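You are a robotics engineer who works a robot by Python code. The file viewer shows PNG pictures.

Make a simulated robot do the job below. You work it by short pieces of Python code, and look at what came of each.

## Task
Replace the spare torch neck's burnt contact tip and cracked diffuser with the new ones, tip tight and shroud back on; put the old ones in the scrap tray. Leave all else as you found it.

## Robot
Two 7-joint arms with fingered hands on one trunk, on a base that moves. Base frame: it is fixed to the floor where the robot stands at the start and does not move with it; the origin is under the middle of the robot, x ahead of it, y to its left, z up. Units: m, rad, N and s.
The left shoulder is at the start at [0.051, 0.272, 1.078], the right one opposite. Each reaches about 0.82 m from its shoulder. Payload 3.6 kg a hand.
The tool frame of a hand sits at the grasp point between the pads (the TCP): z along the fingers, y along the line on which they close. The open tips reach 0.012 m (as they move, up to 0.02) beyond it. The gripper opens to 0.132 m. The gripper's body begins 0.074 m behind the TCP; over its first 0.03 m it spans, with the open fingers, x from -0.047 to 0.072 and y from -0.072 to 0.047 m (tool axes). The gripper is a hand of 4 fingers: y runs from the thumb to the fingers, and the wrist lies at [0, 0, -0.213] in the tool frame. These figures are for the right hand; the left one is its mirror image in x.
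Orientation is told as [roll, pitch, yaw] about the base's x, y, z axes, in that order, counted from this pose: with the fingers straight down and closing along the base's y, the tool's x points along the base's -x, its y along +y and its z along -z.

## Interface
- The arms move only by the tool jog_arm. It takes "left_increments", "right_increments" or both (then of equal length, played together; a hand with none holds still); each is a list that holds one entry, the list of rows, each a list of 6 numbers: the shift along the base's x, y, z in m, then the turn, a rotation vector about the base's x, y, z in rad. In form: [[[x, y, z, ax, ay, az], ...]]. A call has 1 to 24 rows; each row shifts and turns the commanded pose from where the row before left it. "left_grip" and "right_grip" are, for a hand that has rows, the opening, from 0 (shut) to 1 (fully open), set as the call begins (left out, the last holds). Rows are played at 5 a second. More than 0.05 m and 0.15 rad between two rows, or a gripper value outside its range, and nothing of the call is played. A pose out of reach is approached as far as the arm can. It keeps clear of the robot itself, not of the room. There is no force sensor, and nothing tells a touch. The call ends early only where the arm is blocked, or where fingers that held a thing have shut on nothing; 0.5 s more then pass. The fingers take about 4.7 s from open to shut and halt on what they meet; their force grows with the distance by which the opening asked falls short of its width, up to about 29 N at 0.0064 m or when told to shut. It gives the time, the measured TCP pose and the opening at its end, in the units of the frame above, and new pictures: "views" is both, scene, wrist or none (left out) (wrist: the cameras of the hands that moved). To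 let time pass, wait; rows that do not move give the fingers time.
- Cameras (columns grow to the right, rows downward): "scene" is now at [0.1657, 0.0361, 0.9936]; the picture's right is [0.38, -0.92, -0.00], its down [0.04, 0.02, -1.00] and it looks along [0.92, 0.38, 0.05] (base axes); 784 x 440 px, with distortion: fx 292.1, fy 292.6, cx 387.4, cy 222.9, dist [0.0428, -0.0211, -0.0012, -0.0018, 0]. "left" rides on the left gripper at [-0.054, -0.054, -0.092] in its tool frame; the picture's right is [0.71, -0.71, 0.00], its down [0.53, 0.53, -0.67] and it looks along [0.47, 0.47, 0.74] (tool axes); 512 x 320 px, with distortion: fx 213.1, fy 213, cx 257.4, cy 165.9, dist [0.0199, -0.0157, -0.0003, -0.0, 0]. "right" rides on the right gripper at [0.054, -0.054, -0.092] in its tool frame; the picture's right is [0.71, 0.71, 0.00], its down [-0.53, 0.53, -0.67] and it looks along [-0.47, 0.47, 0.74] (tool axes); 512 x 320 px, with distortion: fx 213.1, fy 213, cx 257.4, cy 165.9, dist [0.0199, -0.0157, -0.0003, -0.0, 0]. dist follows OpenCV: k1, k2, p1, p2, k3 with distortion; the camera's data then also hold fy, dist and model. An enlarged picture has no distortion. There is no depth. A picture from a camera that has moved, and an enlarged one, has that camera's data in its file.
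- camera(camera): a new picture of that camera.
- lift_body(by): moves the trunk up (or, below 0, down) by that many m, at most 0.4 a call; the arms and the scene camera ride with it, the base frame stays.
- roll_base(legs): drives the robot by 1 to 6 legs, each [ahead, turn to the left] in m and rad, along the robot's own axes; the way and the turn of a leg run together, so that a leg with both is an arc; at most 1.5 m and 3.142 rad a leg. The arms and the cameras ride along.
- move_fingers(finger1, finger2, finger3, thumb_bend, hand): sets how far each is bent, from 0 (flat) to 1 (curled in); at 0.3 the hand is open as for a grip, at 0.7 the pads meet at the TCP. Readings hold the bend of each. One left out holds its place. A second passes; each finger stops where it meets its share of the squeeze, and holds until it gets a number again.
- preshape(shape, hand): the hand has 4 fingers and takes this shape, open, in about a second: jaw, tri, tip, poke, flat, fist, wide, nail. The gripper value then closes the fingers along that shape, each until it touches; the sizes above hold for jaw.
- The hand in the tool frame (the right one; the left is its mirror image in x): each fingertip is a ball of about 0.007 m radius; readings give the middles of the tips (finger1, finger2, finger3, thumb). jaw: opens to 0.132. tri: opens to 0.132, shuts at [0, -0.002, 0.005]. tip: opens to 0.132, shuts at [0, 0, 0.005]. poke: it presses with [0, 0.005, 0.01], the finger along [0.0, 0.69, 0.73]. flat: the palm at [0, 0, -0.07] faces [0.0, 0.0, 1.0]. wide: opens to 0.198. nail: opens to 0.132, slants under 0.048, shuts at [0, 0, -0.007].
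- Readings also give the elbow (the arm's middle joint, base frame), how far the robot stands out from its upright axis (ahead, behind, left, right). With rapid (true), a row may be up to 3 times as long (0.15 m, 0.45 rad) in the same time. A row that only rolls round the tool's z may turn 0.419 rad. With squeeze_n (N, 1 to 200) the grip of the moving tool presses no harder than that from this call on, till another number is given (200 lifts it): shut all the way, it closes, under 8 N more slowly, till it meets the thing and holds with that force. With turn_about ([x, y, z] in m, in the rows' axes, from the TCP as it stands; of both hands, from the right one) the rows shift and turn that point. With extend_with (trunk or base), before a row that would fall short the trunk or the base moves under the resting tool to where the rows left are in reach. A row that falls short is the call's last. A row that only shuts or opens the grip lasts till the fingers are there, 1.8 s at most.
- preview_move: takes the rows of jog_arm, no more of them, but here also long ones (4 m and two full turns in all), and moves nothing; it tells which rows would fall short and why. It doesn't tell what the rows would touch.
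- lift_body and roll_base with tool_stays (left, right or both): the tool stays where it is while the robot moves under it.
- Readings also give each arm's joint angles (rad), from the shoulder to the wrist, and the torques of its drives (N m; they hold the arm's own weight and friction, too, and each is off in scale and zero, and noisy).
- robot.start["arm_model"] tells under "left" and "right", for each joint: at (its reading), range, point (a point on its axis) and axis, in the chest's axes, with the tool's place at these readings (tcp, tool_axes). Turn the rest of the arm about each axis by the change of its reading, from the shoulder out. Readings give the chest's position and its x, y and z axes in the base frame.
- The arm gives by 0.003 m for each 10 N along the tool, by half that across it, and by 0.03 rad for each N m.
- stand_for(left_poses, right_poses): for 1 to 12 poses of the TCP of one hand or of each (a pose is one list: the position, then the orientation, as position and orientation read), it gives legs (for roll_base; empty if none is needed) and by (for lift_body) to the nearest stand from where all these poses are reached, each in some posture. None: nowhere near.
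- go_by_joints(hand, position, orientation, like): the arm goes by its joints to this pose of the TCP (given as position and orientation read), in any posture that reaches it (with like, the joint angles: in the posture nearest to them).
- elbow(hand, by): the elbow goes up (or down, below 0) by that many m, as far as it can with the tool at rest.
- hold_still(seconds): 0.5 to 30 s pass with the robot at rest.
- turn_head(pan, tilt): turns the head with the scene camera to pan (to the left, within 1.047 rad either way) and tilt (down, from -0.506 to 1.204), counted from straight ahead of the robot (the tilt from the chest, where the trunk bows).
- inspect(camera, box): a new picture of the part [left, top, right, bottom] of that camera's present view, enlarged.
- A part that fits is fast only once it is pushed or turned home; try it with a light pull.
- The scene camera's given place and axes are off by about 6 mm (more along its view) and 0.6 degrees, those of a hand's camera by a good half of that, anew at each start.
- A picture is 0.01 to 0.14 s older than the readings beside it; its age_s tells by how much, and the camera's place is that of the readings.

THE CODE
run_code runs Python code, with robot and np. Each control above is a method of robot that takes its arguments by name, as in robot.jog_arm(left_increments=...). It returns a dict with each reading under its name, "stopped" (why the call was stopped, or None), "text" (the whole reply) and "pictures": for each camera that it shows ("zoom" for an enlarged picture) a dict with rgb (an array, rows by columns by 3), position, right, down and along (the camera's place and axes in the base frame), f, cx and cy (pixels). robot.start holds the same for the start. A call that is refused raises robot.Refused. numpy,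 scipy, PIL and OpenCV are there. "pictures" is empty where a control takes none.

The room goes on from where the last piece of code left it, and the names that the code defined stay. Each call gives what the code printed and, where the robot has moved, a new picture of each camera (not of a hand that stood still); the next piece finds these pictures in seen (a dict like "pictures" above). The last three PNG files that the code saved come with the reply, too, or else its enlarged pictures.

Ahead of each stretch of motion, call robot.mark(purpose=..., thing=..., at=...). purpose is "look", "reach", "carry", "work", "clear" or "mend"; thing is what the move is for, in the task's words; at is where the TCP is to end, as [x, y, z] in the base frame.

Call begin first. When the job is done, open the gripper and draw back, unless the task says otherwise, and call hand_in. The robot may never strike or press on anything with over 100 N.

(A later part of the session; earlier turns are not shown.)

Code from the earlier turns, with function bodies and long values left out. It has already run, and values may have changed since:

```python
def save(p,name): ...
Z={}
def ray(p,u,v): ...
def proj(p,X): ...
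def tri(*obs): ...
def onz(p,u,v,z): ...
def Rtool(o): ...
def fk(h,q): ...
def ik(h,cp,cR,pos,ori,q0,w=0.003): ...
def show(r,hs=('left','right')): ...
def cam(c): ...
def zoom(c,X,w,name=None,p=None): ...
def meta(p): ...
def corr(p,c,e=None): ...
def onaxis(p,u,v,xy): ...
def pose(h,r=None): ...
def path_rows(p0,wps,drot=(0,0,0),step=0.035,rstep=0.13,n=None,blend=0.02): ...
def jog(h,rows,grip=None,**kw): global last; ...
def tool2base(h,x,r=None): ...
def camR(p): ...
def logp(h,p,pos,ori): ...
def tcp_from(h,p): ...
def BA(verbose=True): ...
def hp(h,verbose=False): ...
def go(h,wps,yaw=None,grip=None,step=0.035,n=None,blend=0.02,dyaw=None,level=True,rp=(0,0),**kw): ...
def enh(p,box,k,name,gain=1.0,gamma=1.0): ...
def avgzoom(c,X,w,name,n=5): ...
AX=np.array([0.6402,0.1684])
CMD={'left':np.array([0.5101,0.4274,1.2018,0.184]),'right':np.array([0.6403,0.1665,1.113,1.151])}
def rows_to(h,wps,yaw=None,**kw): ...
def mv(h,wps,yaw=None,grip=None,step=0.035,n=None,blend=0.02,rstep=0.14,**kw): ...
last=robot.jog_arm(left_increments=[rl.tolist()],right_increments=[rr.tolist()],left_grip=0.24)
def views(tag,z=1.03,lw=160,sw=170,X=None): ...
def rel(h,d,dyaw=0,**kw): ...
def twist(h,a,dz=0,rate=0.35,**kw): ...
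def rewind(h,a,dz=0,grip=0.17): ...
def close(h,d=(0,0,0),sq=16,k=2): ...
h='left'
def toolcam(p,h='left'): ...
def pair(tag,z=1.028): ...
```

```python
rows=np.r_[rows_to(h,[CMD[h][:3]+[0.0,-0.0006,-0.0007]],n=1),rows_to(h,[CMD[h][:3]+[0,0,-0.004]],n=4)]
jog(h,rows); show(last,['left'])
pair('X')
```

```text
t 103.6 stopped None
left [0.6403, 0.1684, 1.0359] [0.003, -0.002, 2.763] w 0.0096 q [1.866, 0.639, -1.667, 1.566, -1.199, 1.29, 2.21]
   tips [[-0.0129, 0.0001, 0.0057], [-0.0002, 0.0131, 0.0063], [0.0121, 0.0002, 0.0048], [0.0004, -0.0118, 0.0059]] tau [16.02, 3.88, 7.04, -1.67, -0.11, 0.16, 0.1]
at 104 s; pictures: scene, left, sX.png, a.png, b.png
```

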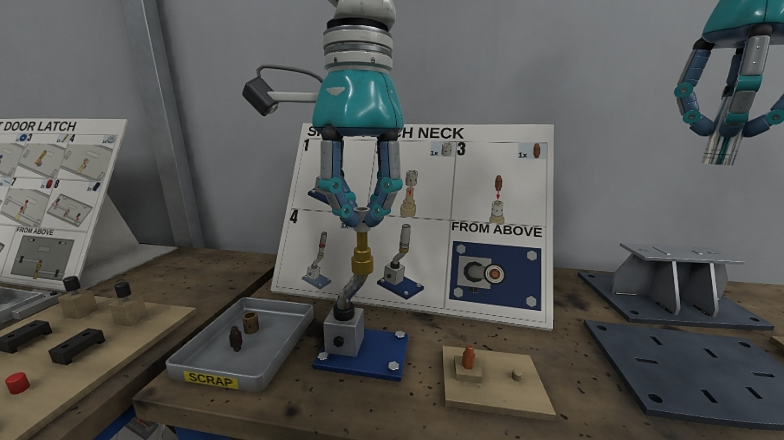

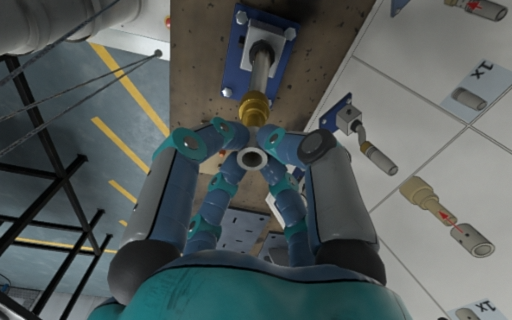

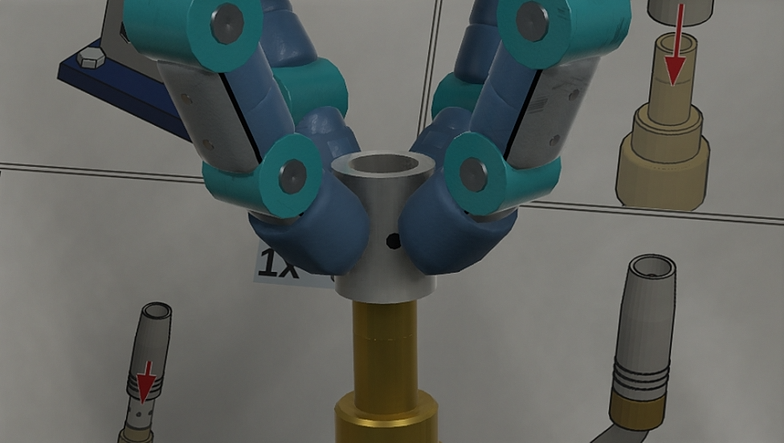

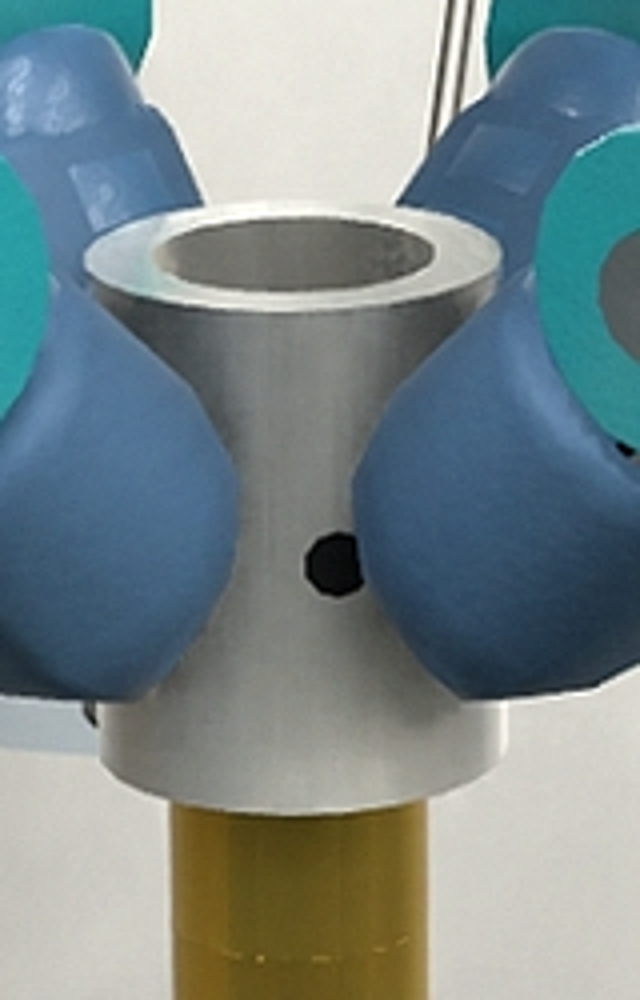

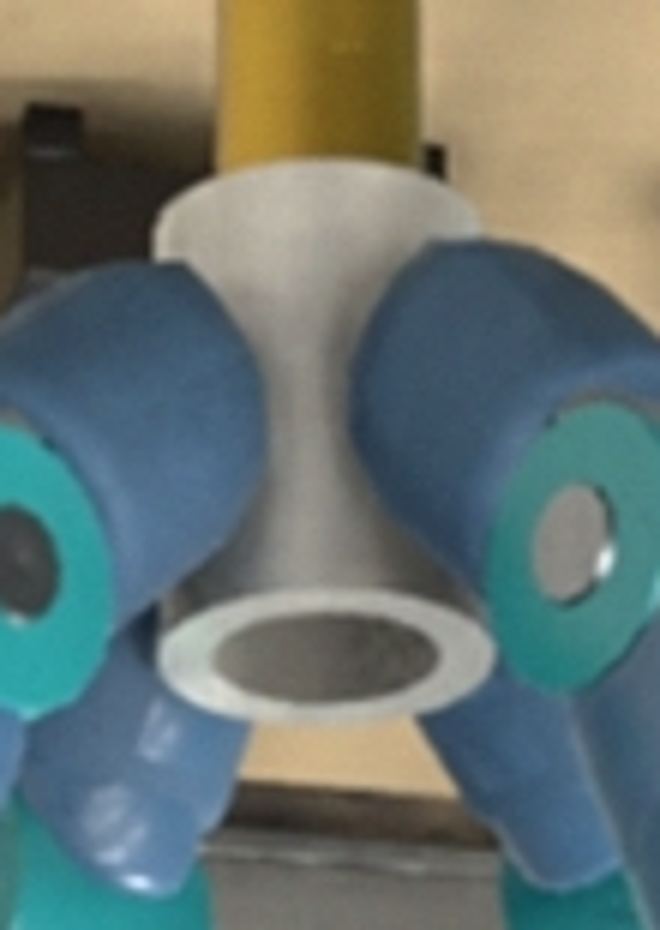

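```python
INS=CMD['left'].copy(); print(INS)
robot.mark(purpose='work',thing='new diffuser',at=list(CMD['left'][:3]+[0,0,-0.024]))
rel('left',[0,0.0002,-0.024],step=0.005); show(last,['left'])
views('Y',z=1.01,sw=130,lw=100)
```

```text
[0.6416 0.1685 1.036  2.757 ]
t 105.5 stopped None
left [0.6406, 0.1676, 1.0132] [0.003, 0.0, 2.763] w 0.01 q [1.833, 0.621, -1.688, 1.567, -1.232, 1.251, 2.22]
   tips [[-0.0129, 0.0001, 0.0057], [0.0007, 0.0134, 0.0062], [0.0121, 0.0002, 0.0048], [0.0001, -0.0116, 0.0042]] tau [14.35, 2.2, 5.67, -1.42, -0.07, -0.33, 0.08]
left tcp [0.6402 0.1675 1.0139] [ 0.0014 -0.      2.7625]
at 105 s; pictures: scene, left, lY.png, rY.png, sY.png
```

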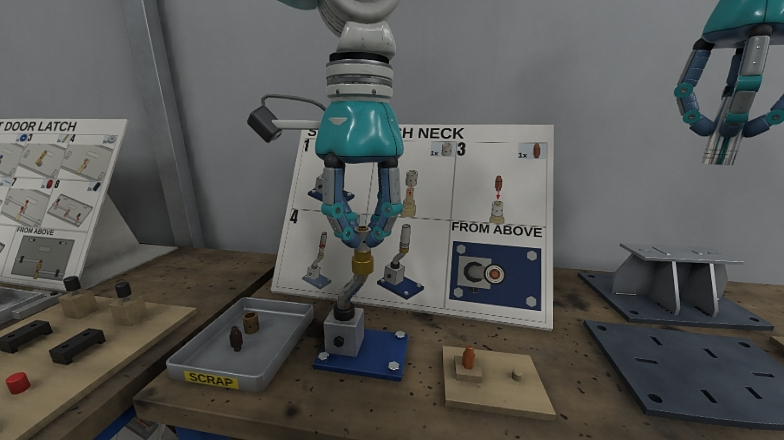

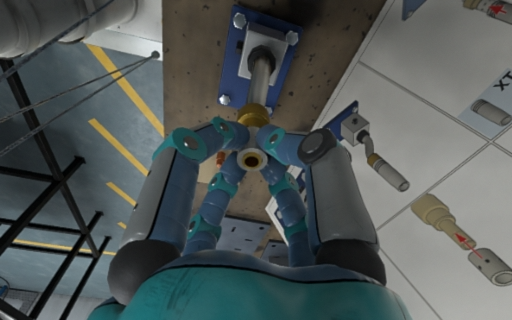

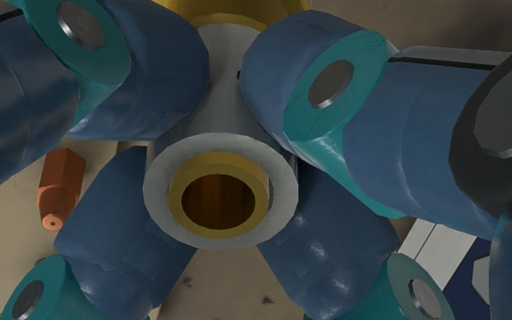

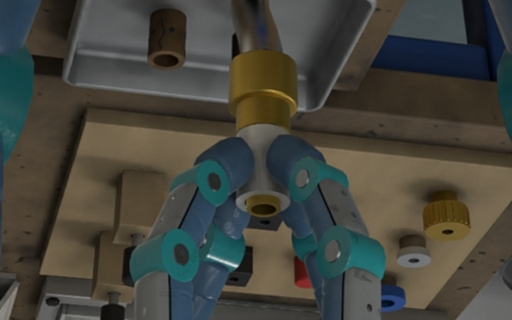

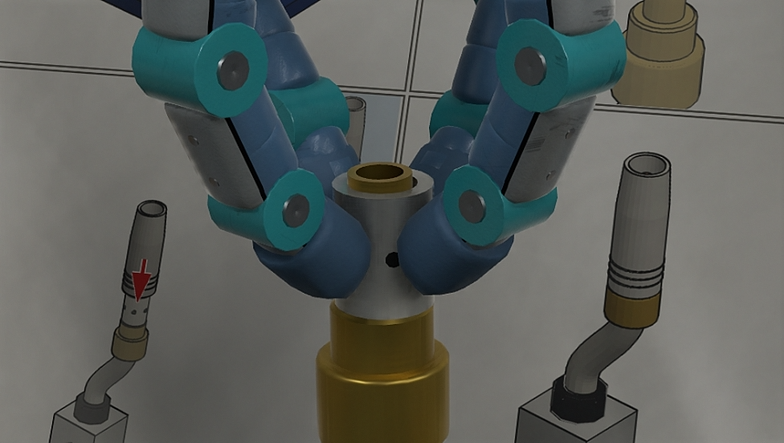

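```python
robot.mark(purpose='clear',thing='new diffuser',at=list(CMD['left'][:3]+[0,0,0.03]))
jog('left',np.zeros((1,6)),grip=0.22)
NT=np.array([0.6410,0.0488])
robot.mark(purpose='reach',thing='new contact tip',at=[*NT,0.8915])
c=CMD['left']
mv('left',[[c[0],c[1],1.075],[*NT,1.075],[*NT,0.925]],yaw=3.295,blend=0.035,step=0.03); show(last,['left'])
pp,RR,o=hp('left',1); zoom('left',[*NT,0.905],130,'lZ'); zoom('scene',[*NT,0.895],170,'sZ'); zoom('scene',[*AX,1.01],130,'sZ2');
```

```text
t 109.9 stopped None
left [0.6398, 0.0485, 0.9264] [-0.004, -0.002, -2.987] w 0.028 q [1.805, 0.201, -1.798, 1.281, -1.21, 1.115, 2.85]
   tips [[-0.0207, 0.0, 0.005], [-0.0001, 0.021, 0.0063], [0.0206, -0.0009, 0.0048], [-0.0001, -0.0212, 0.0061]] tau [15.67, 3.78, 6.09, -1.77, -0.17, -0.02, 0.15]
left tcp [0.6395 0.0474 0.9269] [-0.0031 -0.001  -2.9874]
at 110 s; pictures: scene, left, lZ.png, sZ.png, sZ2.png
```

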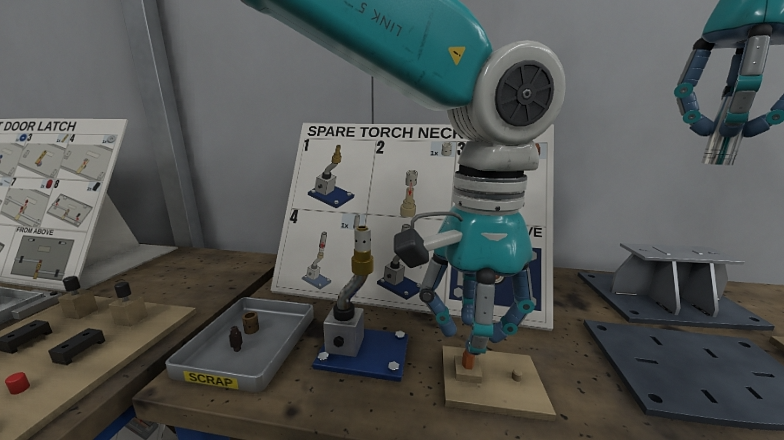

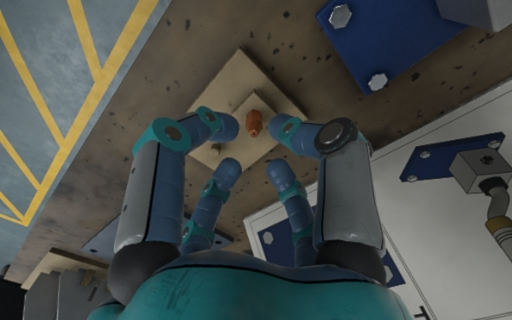

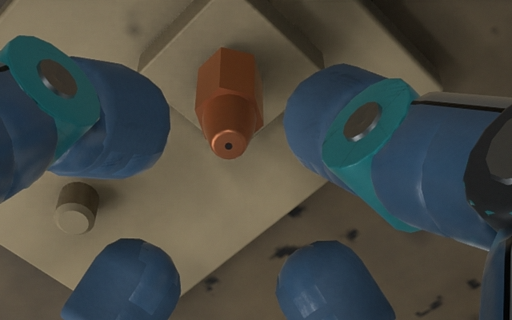

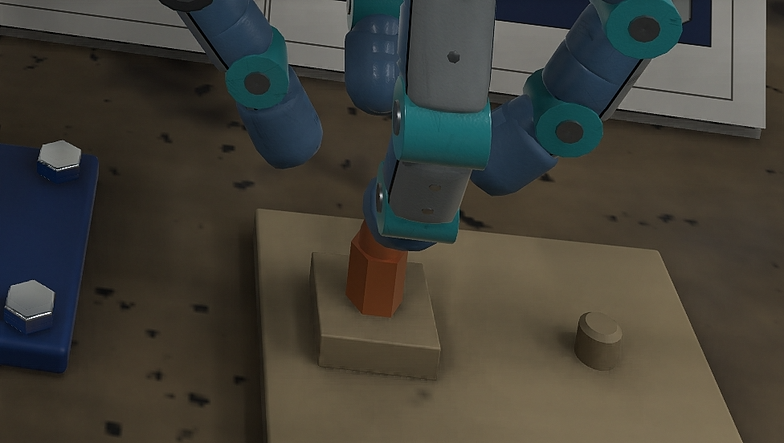

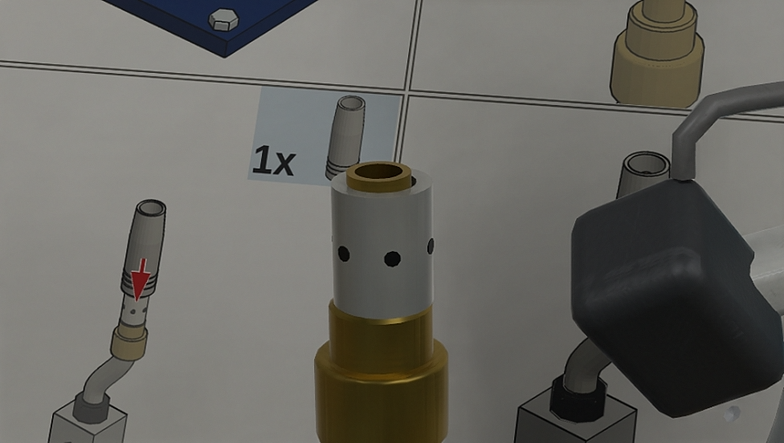

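```python
d=onz(toolcam(Z['lZ']),228.5,146,0.9266-0.9014); print(d,RR@d)
t=CMD['left'][:3]+np.r_[(RR@d)[:2]*0.7,0]; t[2]=0.8918
mv('left',[t],grip=0.17,step=0.012); show(last,['left'])
pp,RR,o=hp('left',1); zoom('left',[*NT,0.893],130,'lA1'); zoom('scene',[*NT,0.89],170,'sA1');
```

```text
[0.0005 0.0014 0.0252] [ 0.0007 -0.0012 -0.0252]
t 111.4 stopped None
left [0.6414, 0.0466, 0.8911] [-0.004, -0.002, -2.987] w 0.0225 q [1.747, 0.154, -1.831, 1.225, -1.239, 1.075, 2.84]
   tips [[-0.018, 0.0003, 0.0049], [-0.0006, 0.0176, 0.0059], [0.0183, 0.0003, 0.0045], [-0.0005, -0.0175, 0.0048]] tau [15.81, 3.94, 6.07, -1.07, -0.1, 0.07, 0.17]
left tcp [0.6413 0.0468 0.8909] [-0.0028 -0.0011 -2.989 ]
at 111 s; pictures: scene, left, lA1.png, sA1.png
```

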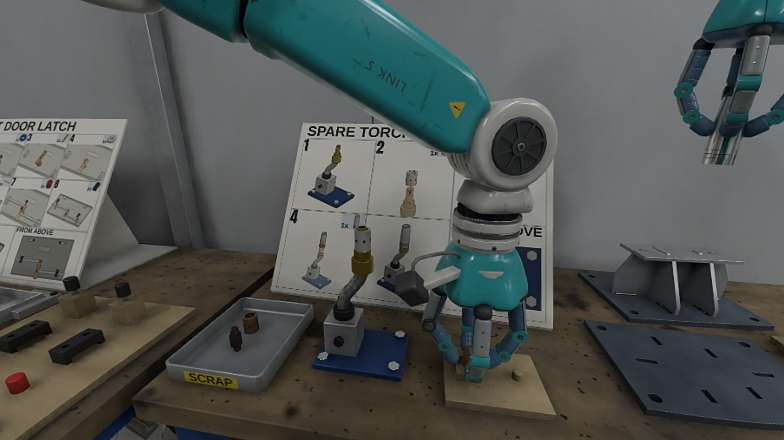

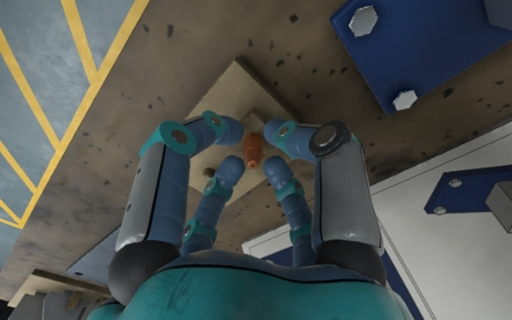

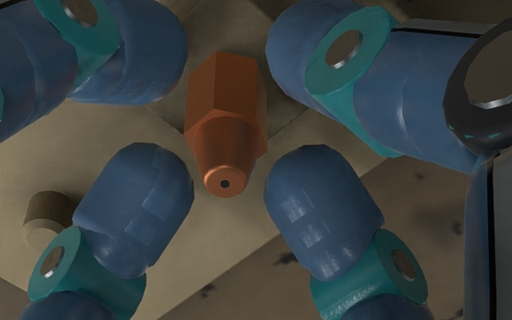

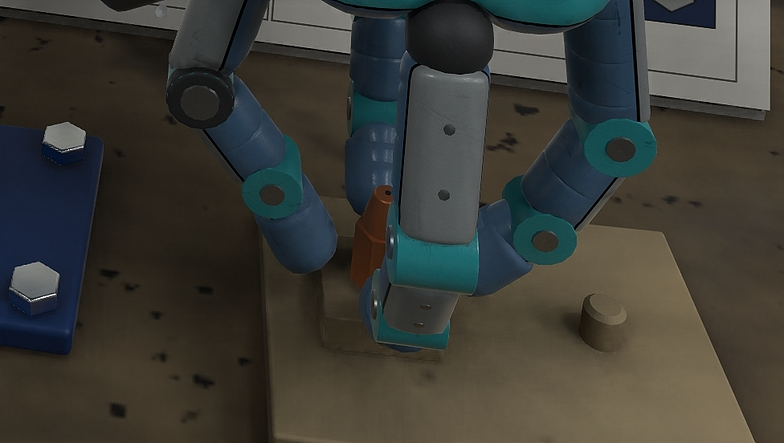

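```python
d=onz(toolcam(Z['lA1']),225,184,0.891-0.9014); print(d,RR@d)
close('left',np.r_[np.clip((RR@d)[:2],-.001,.001),0],sq=8,k=4); show(last,['left'])
zoom('left',[*NT,0.893],130,'lB0')
robot.mark(purpose='carry',thing='new contact tip',at=[0.640,0.168,1.039])
rel('left',[0,0,0.02],step=0.008); show(last,['left'])
hp('left',1); zoom('left',[*NT,0.913],130,'lB1'); zoom('scene',[*NT,0.895],170,'sB1');
```

```text
[-0.0017 -0.0007 -0.0104] [-0.0017  0.0005  0.0104]
t 112.9 stopped None
left [0.6397, 0.0471, 0.8932] [-0.004, -0.002, -2.987] w 0.006 q [1.749, 0.157, -1.833, 1.236, -1.241, 1.073, 2.845]
   tips [[-0.0113, -0.0001, 0.0043], [0.0005, 0.0111, 0.0051], [0.0093, 0.0002, 0.0056], [0.0002, -0.0099, 0.0063]] tau [15.48, 3.47, 5.96, -1.52, -0.06, -0.02, 0.11]
t 114.2 stopped None
left [0.6399, 0.048, 0.9127] [-0.004, -0.002, -2.987] w 0.0061 q [1.782, 0.182, -1.812, 1.262, -1.223, 1.096, 2.848]
   tips [[-0.0113, -0.0001, 0.0043], [-0.0003, 0.0102, 0.0059], [0.0093, 0.0002, 0.0056], [0.0002, -0.0099, 0.0063]] tau [16.38, 4.24, 6.05, -1.52, -0.07, 0.18, 0.1]
left tcp [0.6399 0.0465 0.9115] [-0.0036 -0.0011 -2.9888]
at 114 s; pictures: scene, left, lB0.png, lB1.png, sB1.png
```

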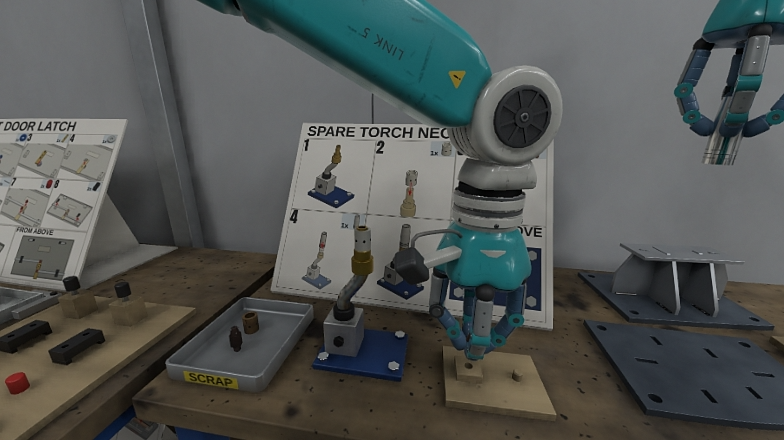

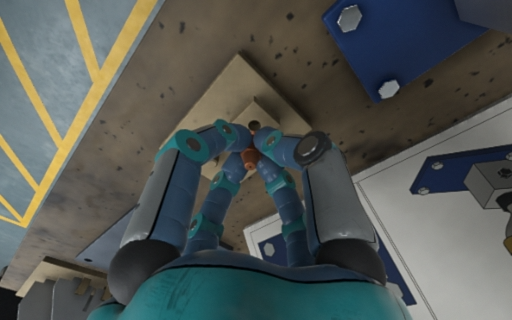

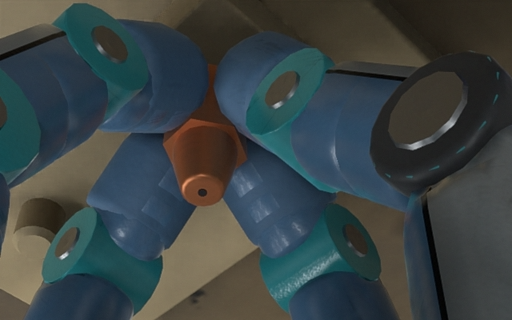

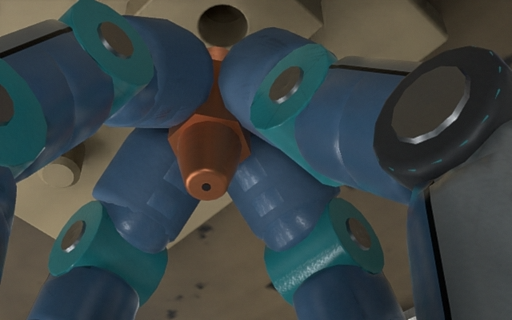

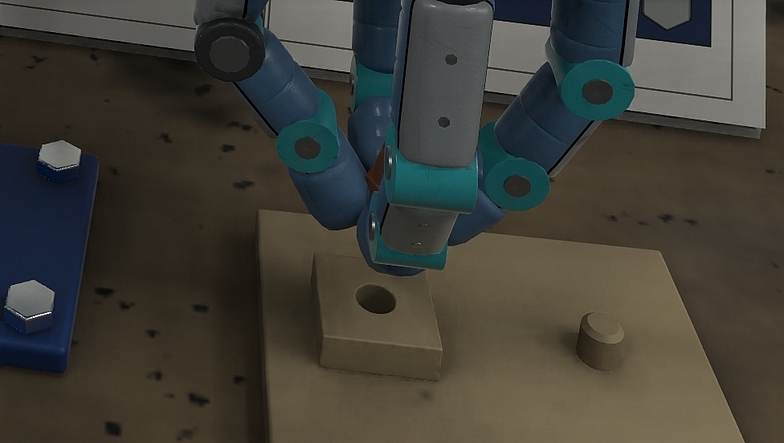

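```python
c=CMD['left']
mv('left',[[c[0],c[1],1.08],[0.6414,0.1688,1.08],[0.6414,0.1688,1.06]],yaw=2.757,blend=0.04,step=0.03)
mv('left',[[0.6414,0.1688,1.048]],n=3); show(last,['left'])
def pair(tag,z=1.028,v0=50,rv=110):
    zoom('right',[*AX,z],80,'r'+tag); zoom('scene',[*AX,z],130,'s'+tag); zoom('left',[*AX,z+0.012],100,'l'+tag)
    enh(Z['s'+tag],[310,v0,470,v0+260],4,'a.png',gain=1.8); enh(Z['r'+tag],[205,rv,315,rv+170],6,'b.png',gain=1.8)
pair('C1')
```

```text
t 118.0 stopped None
left [0.6403, 0.1698, 1.0473] [0.003, -0.002, 2.761] w 0.0058 q [1.874, 0.646, -1.649, 1.557, -1.19, 1.316, 2.199]
   tips [[-0.0113, -0.0001, 0.0043], [0.0, 0.0112, 0.0053], [0.0093, 0.0002, 0.0056], [0.0001, -0.0094, 0.0059]] tau [16.4, 3.68, 6.96, -1.8, -0.06, 0.18, 0.06]
at 118 s; pictures: scene, left, lC1.png, a.png, b.png
```

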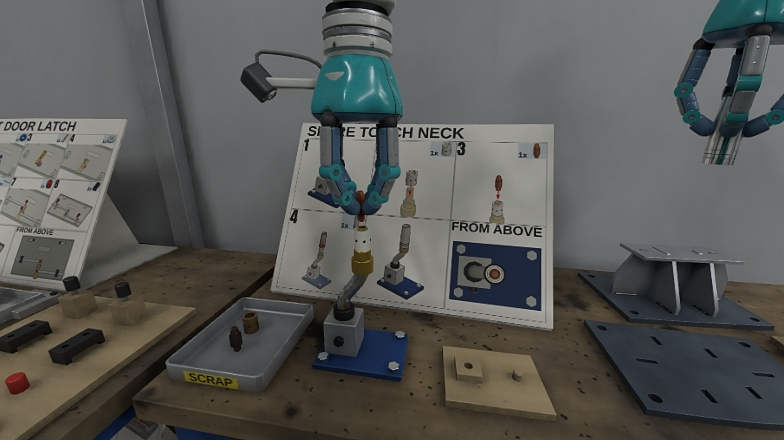

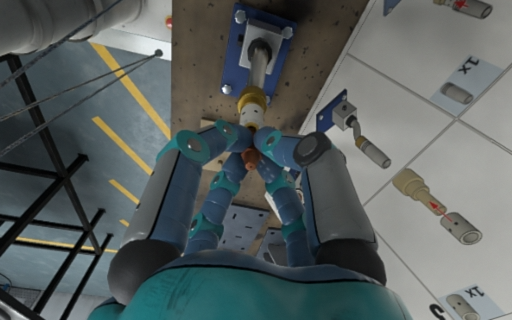

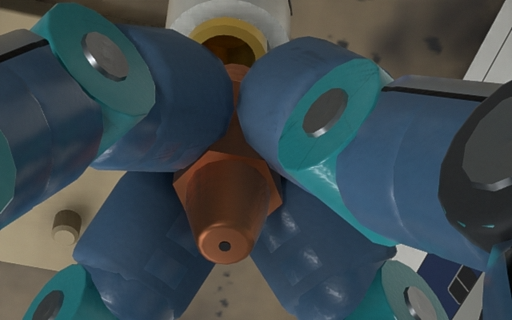

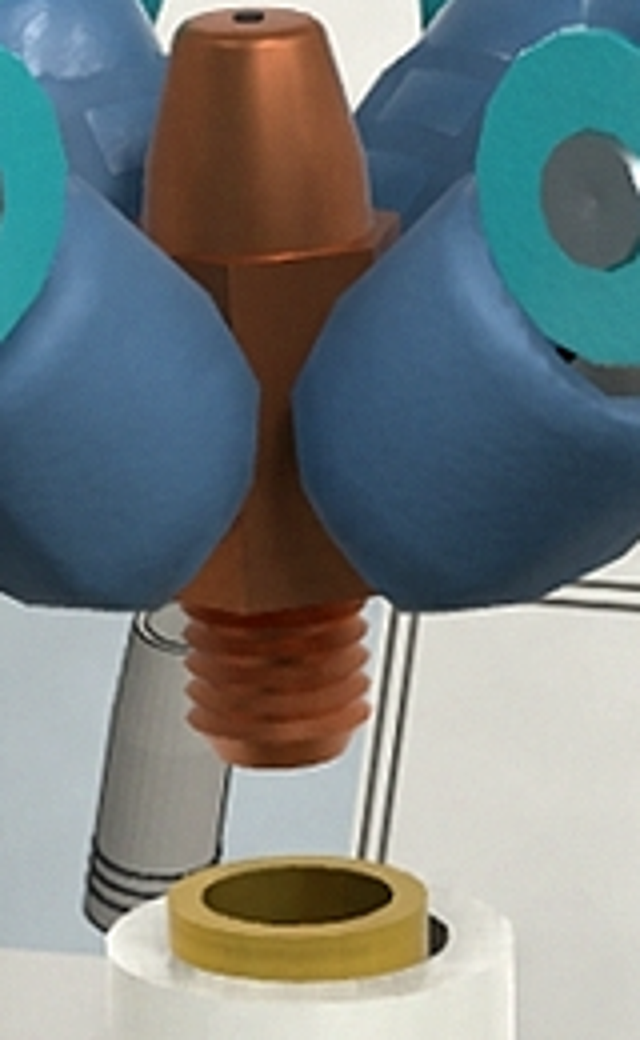

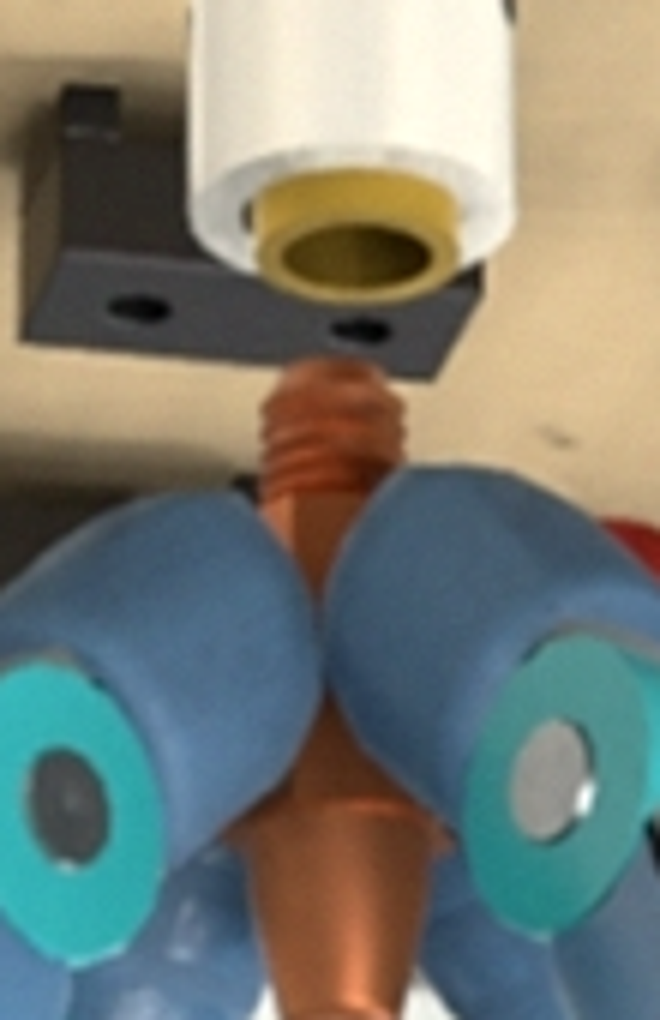

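```python
rel('left',[-0.0009,-0.0009,-0.006],n=3); show(last,['left'])
pair('D1',v0=70,rv=100)
```

```text
t 119.1 stopped None
left [0.6407, 0.1668, 1.042] [0.003, -0.002, 2.761] w 0.0052 q [1.869, 0.641, -1.653, 1.562, -1.197, 1.306, 2.208]
   tips [[-0.0113, -0.0001, 0.0043], [-0.0003, 0.0113, 0.0057], [0.0093, 0.0002, 0.0056], [0.0003, -0.0082, 0.0067]] tau [15.65, 3.3, 7.01, -1.95, -0.09, 0.12, 0.05]
at 119 s; pictures: scene, left, lD1.png, a.png, b.png
```

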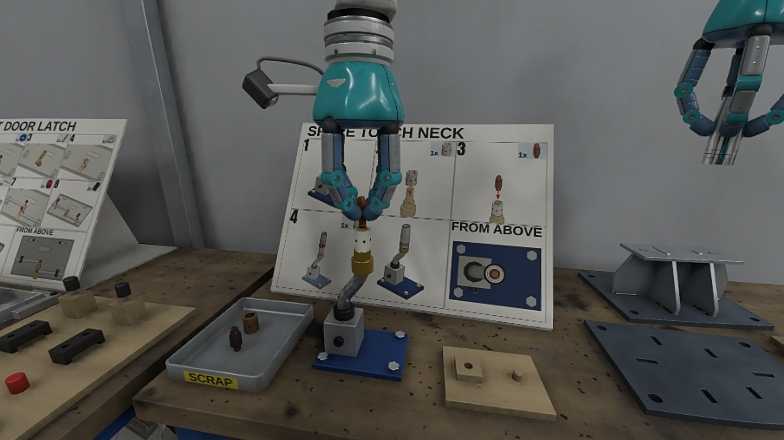

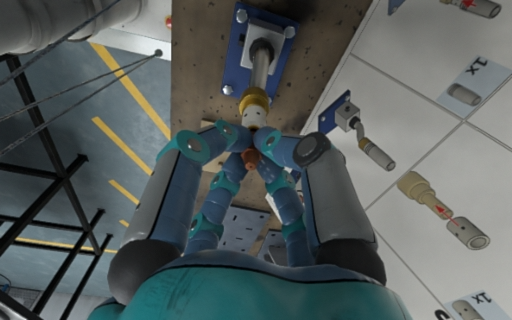

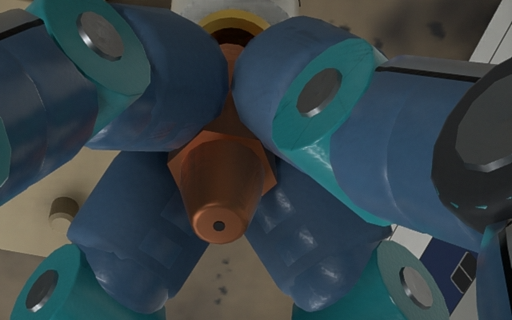

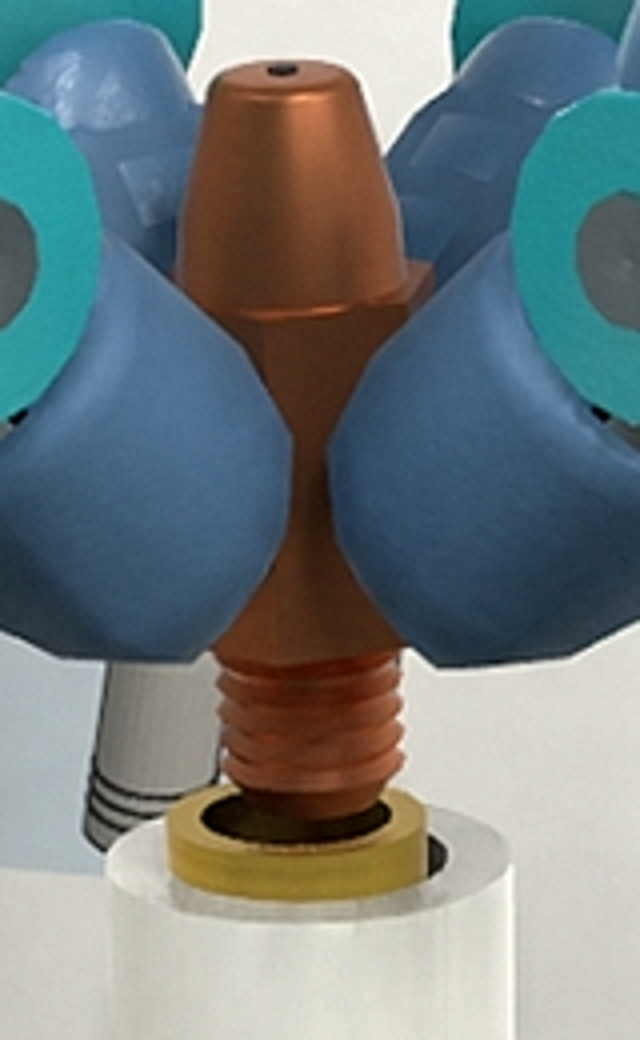

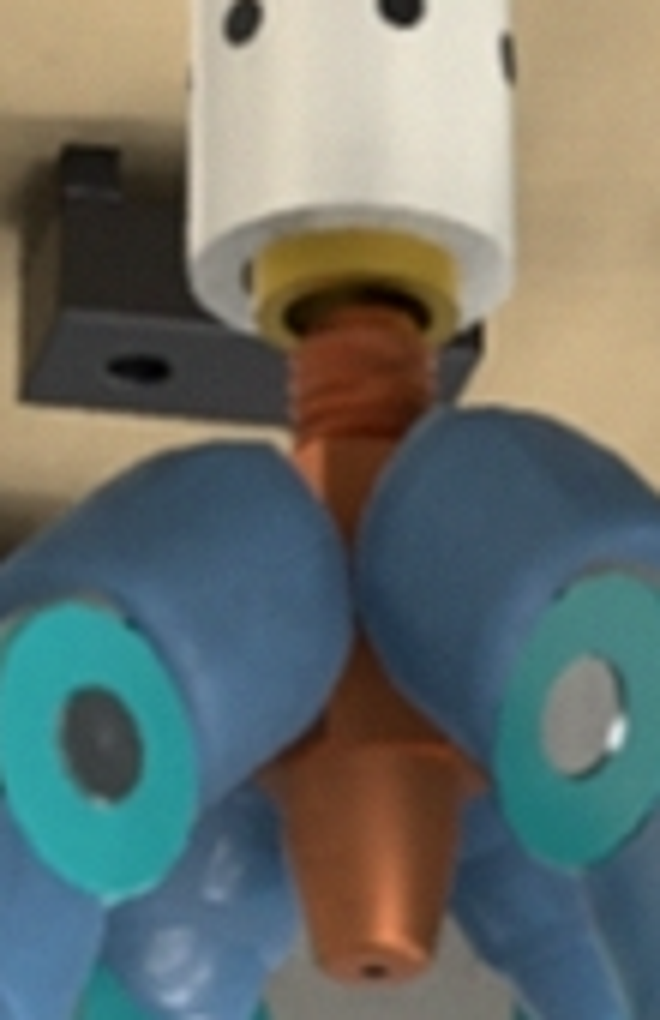

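```python
robot.mark(purpose='work',thing='new contact tip',at=[0.640,0.168,1.034])
rows=np.r_[rows_to(h,[CMD[h][:3]+[0.0001,0.0006,-0.001]],n=1),rows_to(h,[CMD[h][:3]+[0,0,-0.0032]],n=3)]
jog(h,rows); show(last,['left']); print(CMD)
pair('E1',v0=70,rv=100)
```

```text
t 120.4 stopped None
left [0.6409, 0.1674, 1.0382] [0.001, 0.0, 2.761] w 0.0056 q [1.864, 0.639, -1.656, 1.566, -1.204, 1.299, 2.213]
   tips [[-0.0104, 0.0004, 0.0047], [-0.0003, 0.0113, 0.0057], [0.0093, 0.0002, 0.0056], [-0.0002, -0.01, 0.0057]] tau [14.58, 2.56, 6.24, -1.1, 0.26, 0.2, 0.1]
{'left': array([0.6406, 0.1685, 1.0378, 2.757 ]), 'right': array([ 0.772, -0.177,  1.125,  1.151])}
at 120 s; pictures: scene, left, lE1.png, a.png, b.png
```

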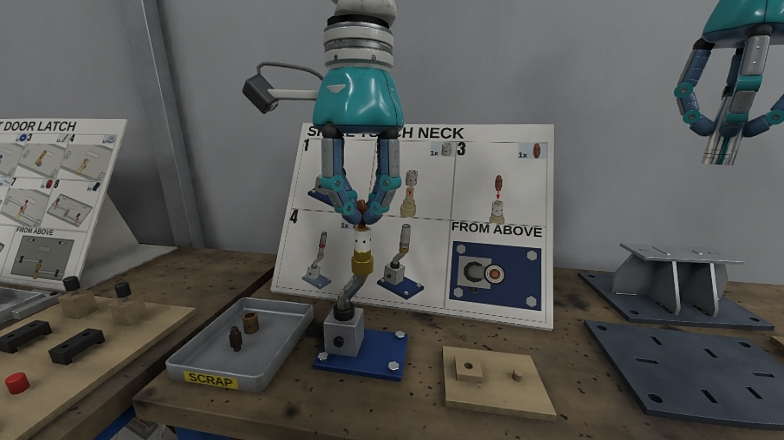

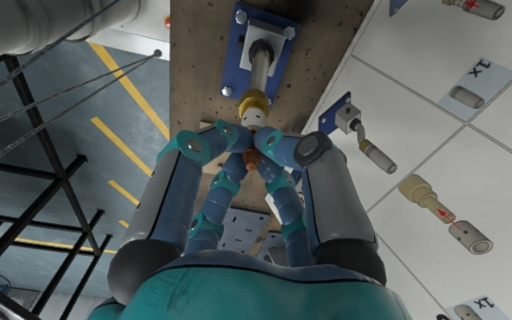

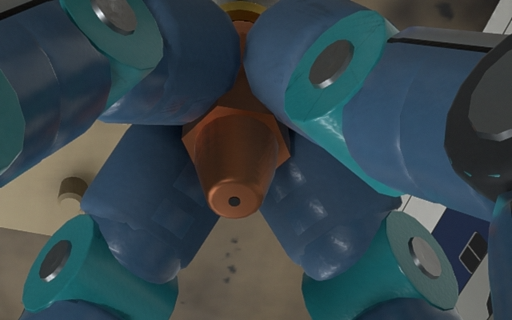

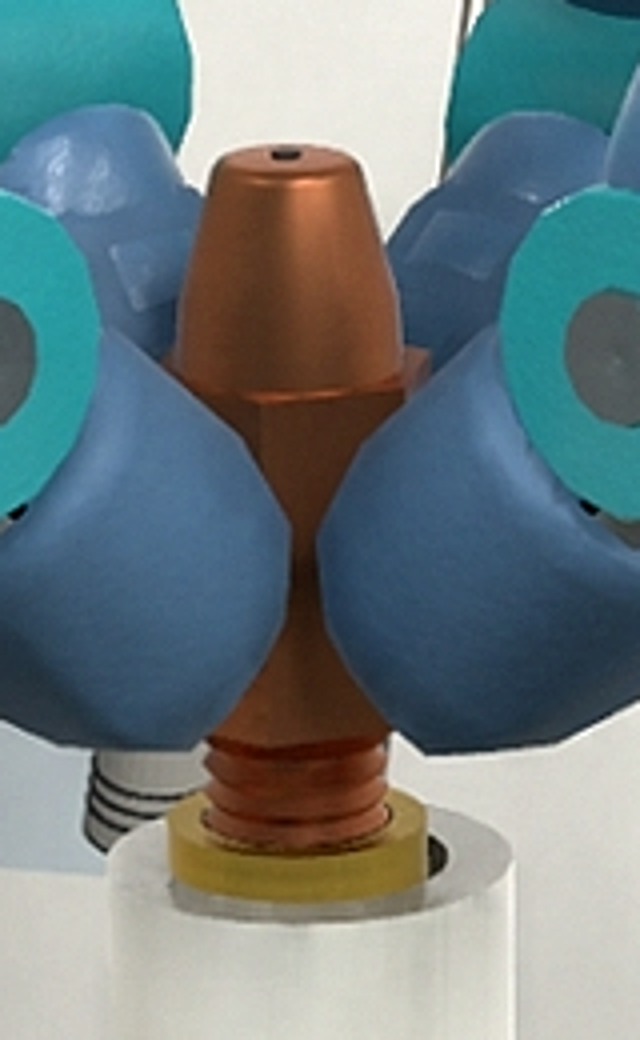

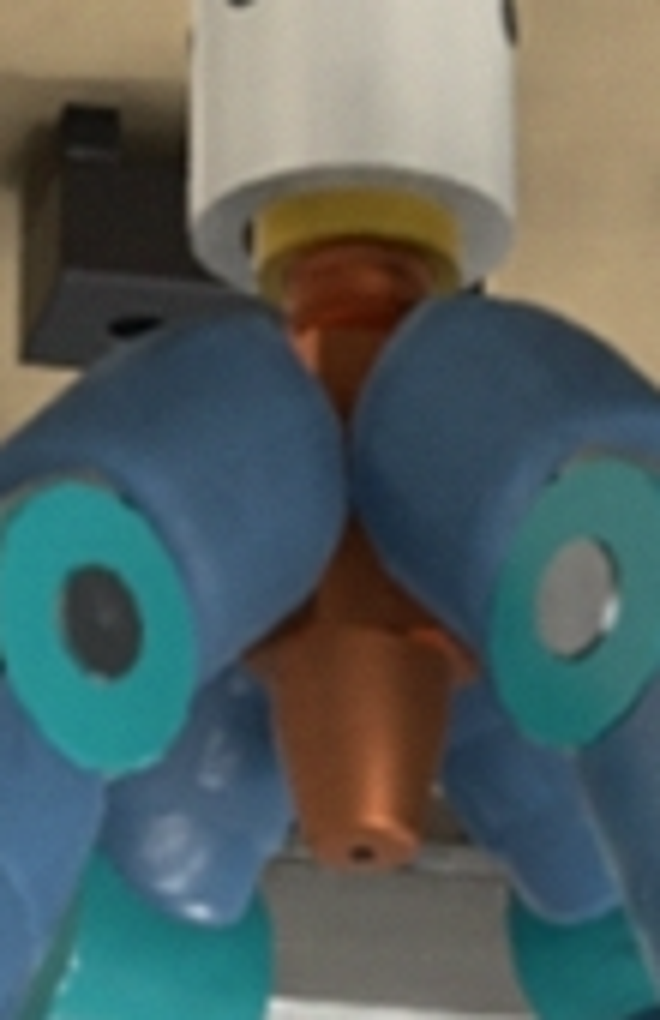

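```python
twist('left',-4.71,dz=-0.0011,rate=0.3); show(last,['left'])
pair('F1',v0=70,rv=100)
```

```text
t 124.3 stopped None
left [0.6392, 0.1692, 1.0368] [-0.006, 0.002, -1.957] w 0.0056 q [1.63, 0.62, -1.328, 1.562, -1.435, 1.548, -2.443]
   tips [[-0.0104, 0.0004, 0.0047], [-0.0003, 0.0113, 0.0057], [0.0093, 0.0002, 0.0056], [-0.0002, -0.01, 0.0057]] tau [15.46, 2.6, 7.54, -0.5, -0.03, -0.46, 0.11]
at 124 s; pictures: scene, left, lF1.png, a.png, b.png
```

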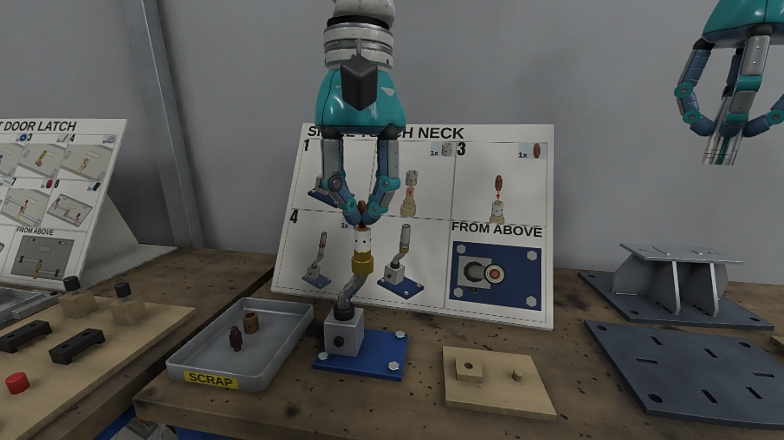

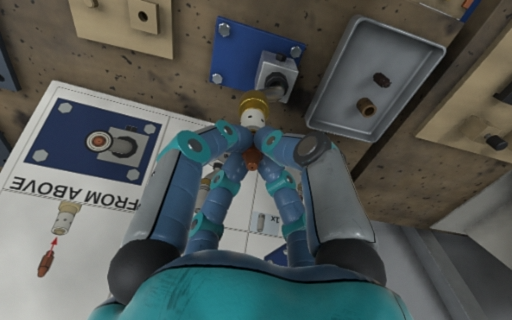

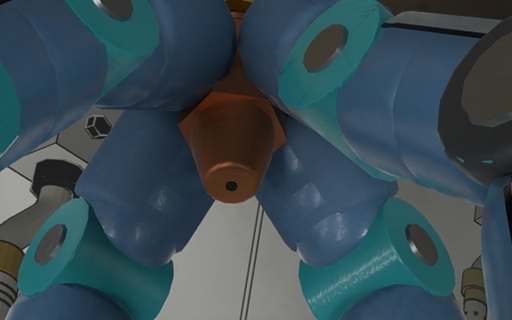

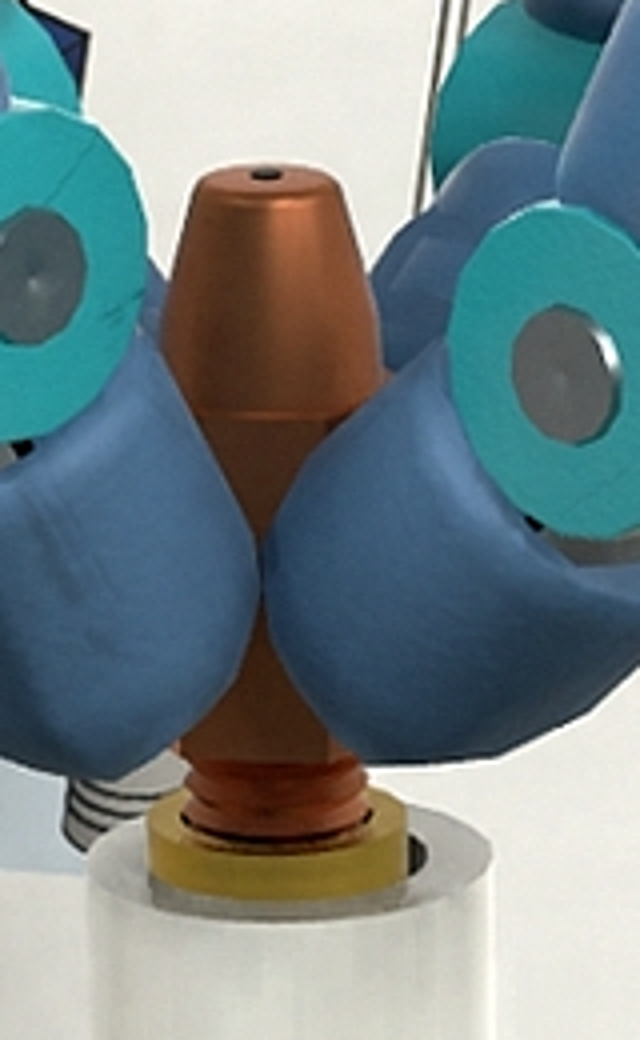

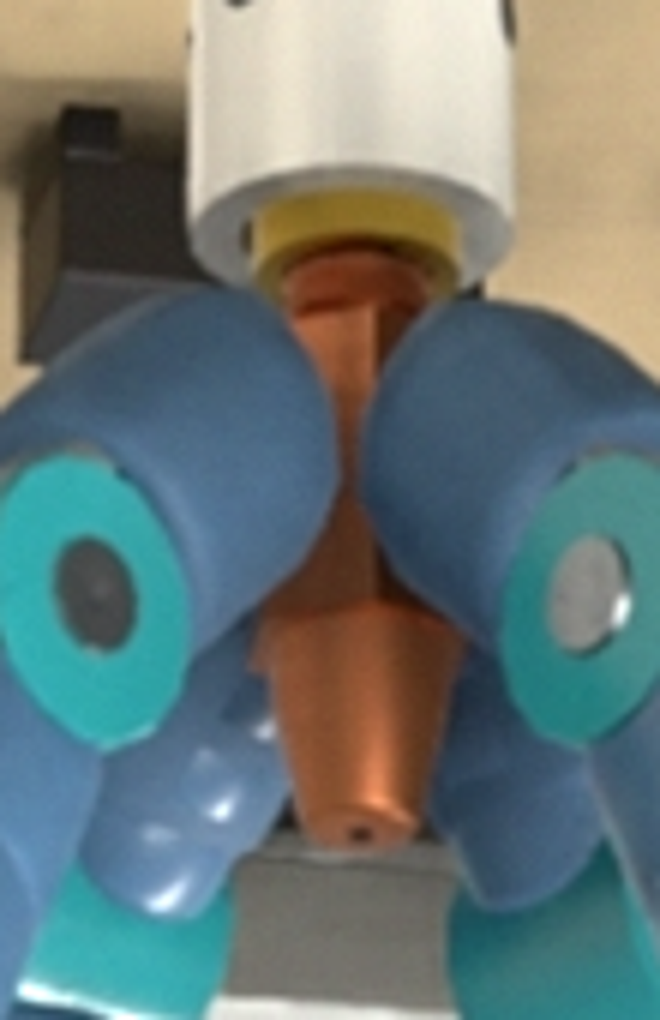

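```python
rows=np.r_[np.zeros((2,6)),rows_to(h,[[0.6400,0.1682,CMD[h][2]+0.001]],CMD[h][3]+5.24,rstep=0.41)]
jog(h,rows,grip=0.17); show(last,['left'])
close('left',sq=10); show(last,['left'])
twist('left',-5.5,dz=-0.0011,rate=0.4); show(last,['left'])
zoom('scene',[*AX,1.028],130,'sG1')
rewind('left',5.76); show(last,['left'])
close('left',sq=10)
twist('left',-5.76,dz=-0.00115,rate=0.4); show(last,['left'])
pair('H1',v0=70,rv=100)
```

```text
t 129.0 stopped None
left [0.6403, 0.1684, 1.0365] [-0.001, -0.004, -2.996] w 0.0222 q [1.899, 0.635, -1.71, 1.564, -1.162, 1.262, 2.719]
   tips [[-0.0185, 0.0006, 0.0057], [-0.0009, 0.0177, 0.0059], [0.0183, -0.0002, 0.005], [0.0001, -0.0185, 0.0047]] tau [15.73, 3.66, 7.17, -1.62, -0.03, 0.17, 0.04]
t 130.9 stopped None
left [0.6398, 0.1669, 1.0374] [0.002, -0.004, -3.0] w 0.0088 q [1.897, 0.635, -1.709, 1.567, -1.162, 1.262, 2.719]
   tips [[-0.0088, 0.0003, 0.0047], [0.0003, 0.0107, 0.0052], [0.0102, -0.0001, 0.0053], [-0.0005, -0.0102, 0.004]] tau [16.75, 4.12, 6.82, -2.3, -0.16, 0.31, 0.12]
t 134.6 stopped None
left [0.6398, 0.1674, 1.0357] [0.003, 0.001, -2.214] w 0.0096 q [1.618, 0.621, -1.311, 1.574, -1.452, 1.55, -2.693]
   tips [[-0.0088, 0.0003, 0.0047], [0.0003, 0.0107, 0.0052], [0.0102, -0.0001, 0.0053], [-0.0005, -0.0102, 0.004]] tau [16.23, 4.29, 7.61, -1.08, -0.26, 0.95, 0.07]
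t 139.3 stopped None
left [0.6405, 0.168, 1.0356] [0.002, -0.001, -2.736] w 0.0229 q [1.911, 0.635, -1.726, 1.567, -1.154, 1.248, 2.978]
   tips [[-0.0184, 0.0, 0.0041], [0.0, 0.0172, 0.0061], [0.0176, 0.0007, 0.0046], [-0.0002, -0.0174, 0.0051]] tau [16.18, 3.09, 6.95, -2.02, -0.02, 0.28, 0.01]
t 144.9 stopped None
left [0.6387, 0.1681, 1.0348] [-0.002, 0.003, -2.221] w 0.0078 q [1.618, 0.618, -1.311, 1.571, -1.452, 1.555, -2.7]
   tips [[-0.0095, 0.0004, 0.0051], [-0.0003, 0.0103, 0.0047], [0.01, -0.0006, 0.005], [-0.0003, -0.0102, 0.0056]] tau [15.72, 2.11, 7.81, 0.14, 0.33, 0.23, 0.02]
at 145 s; pictures: scene, left, lH1.png, a.png, b.png
```

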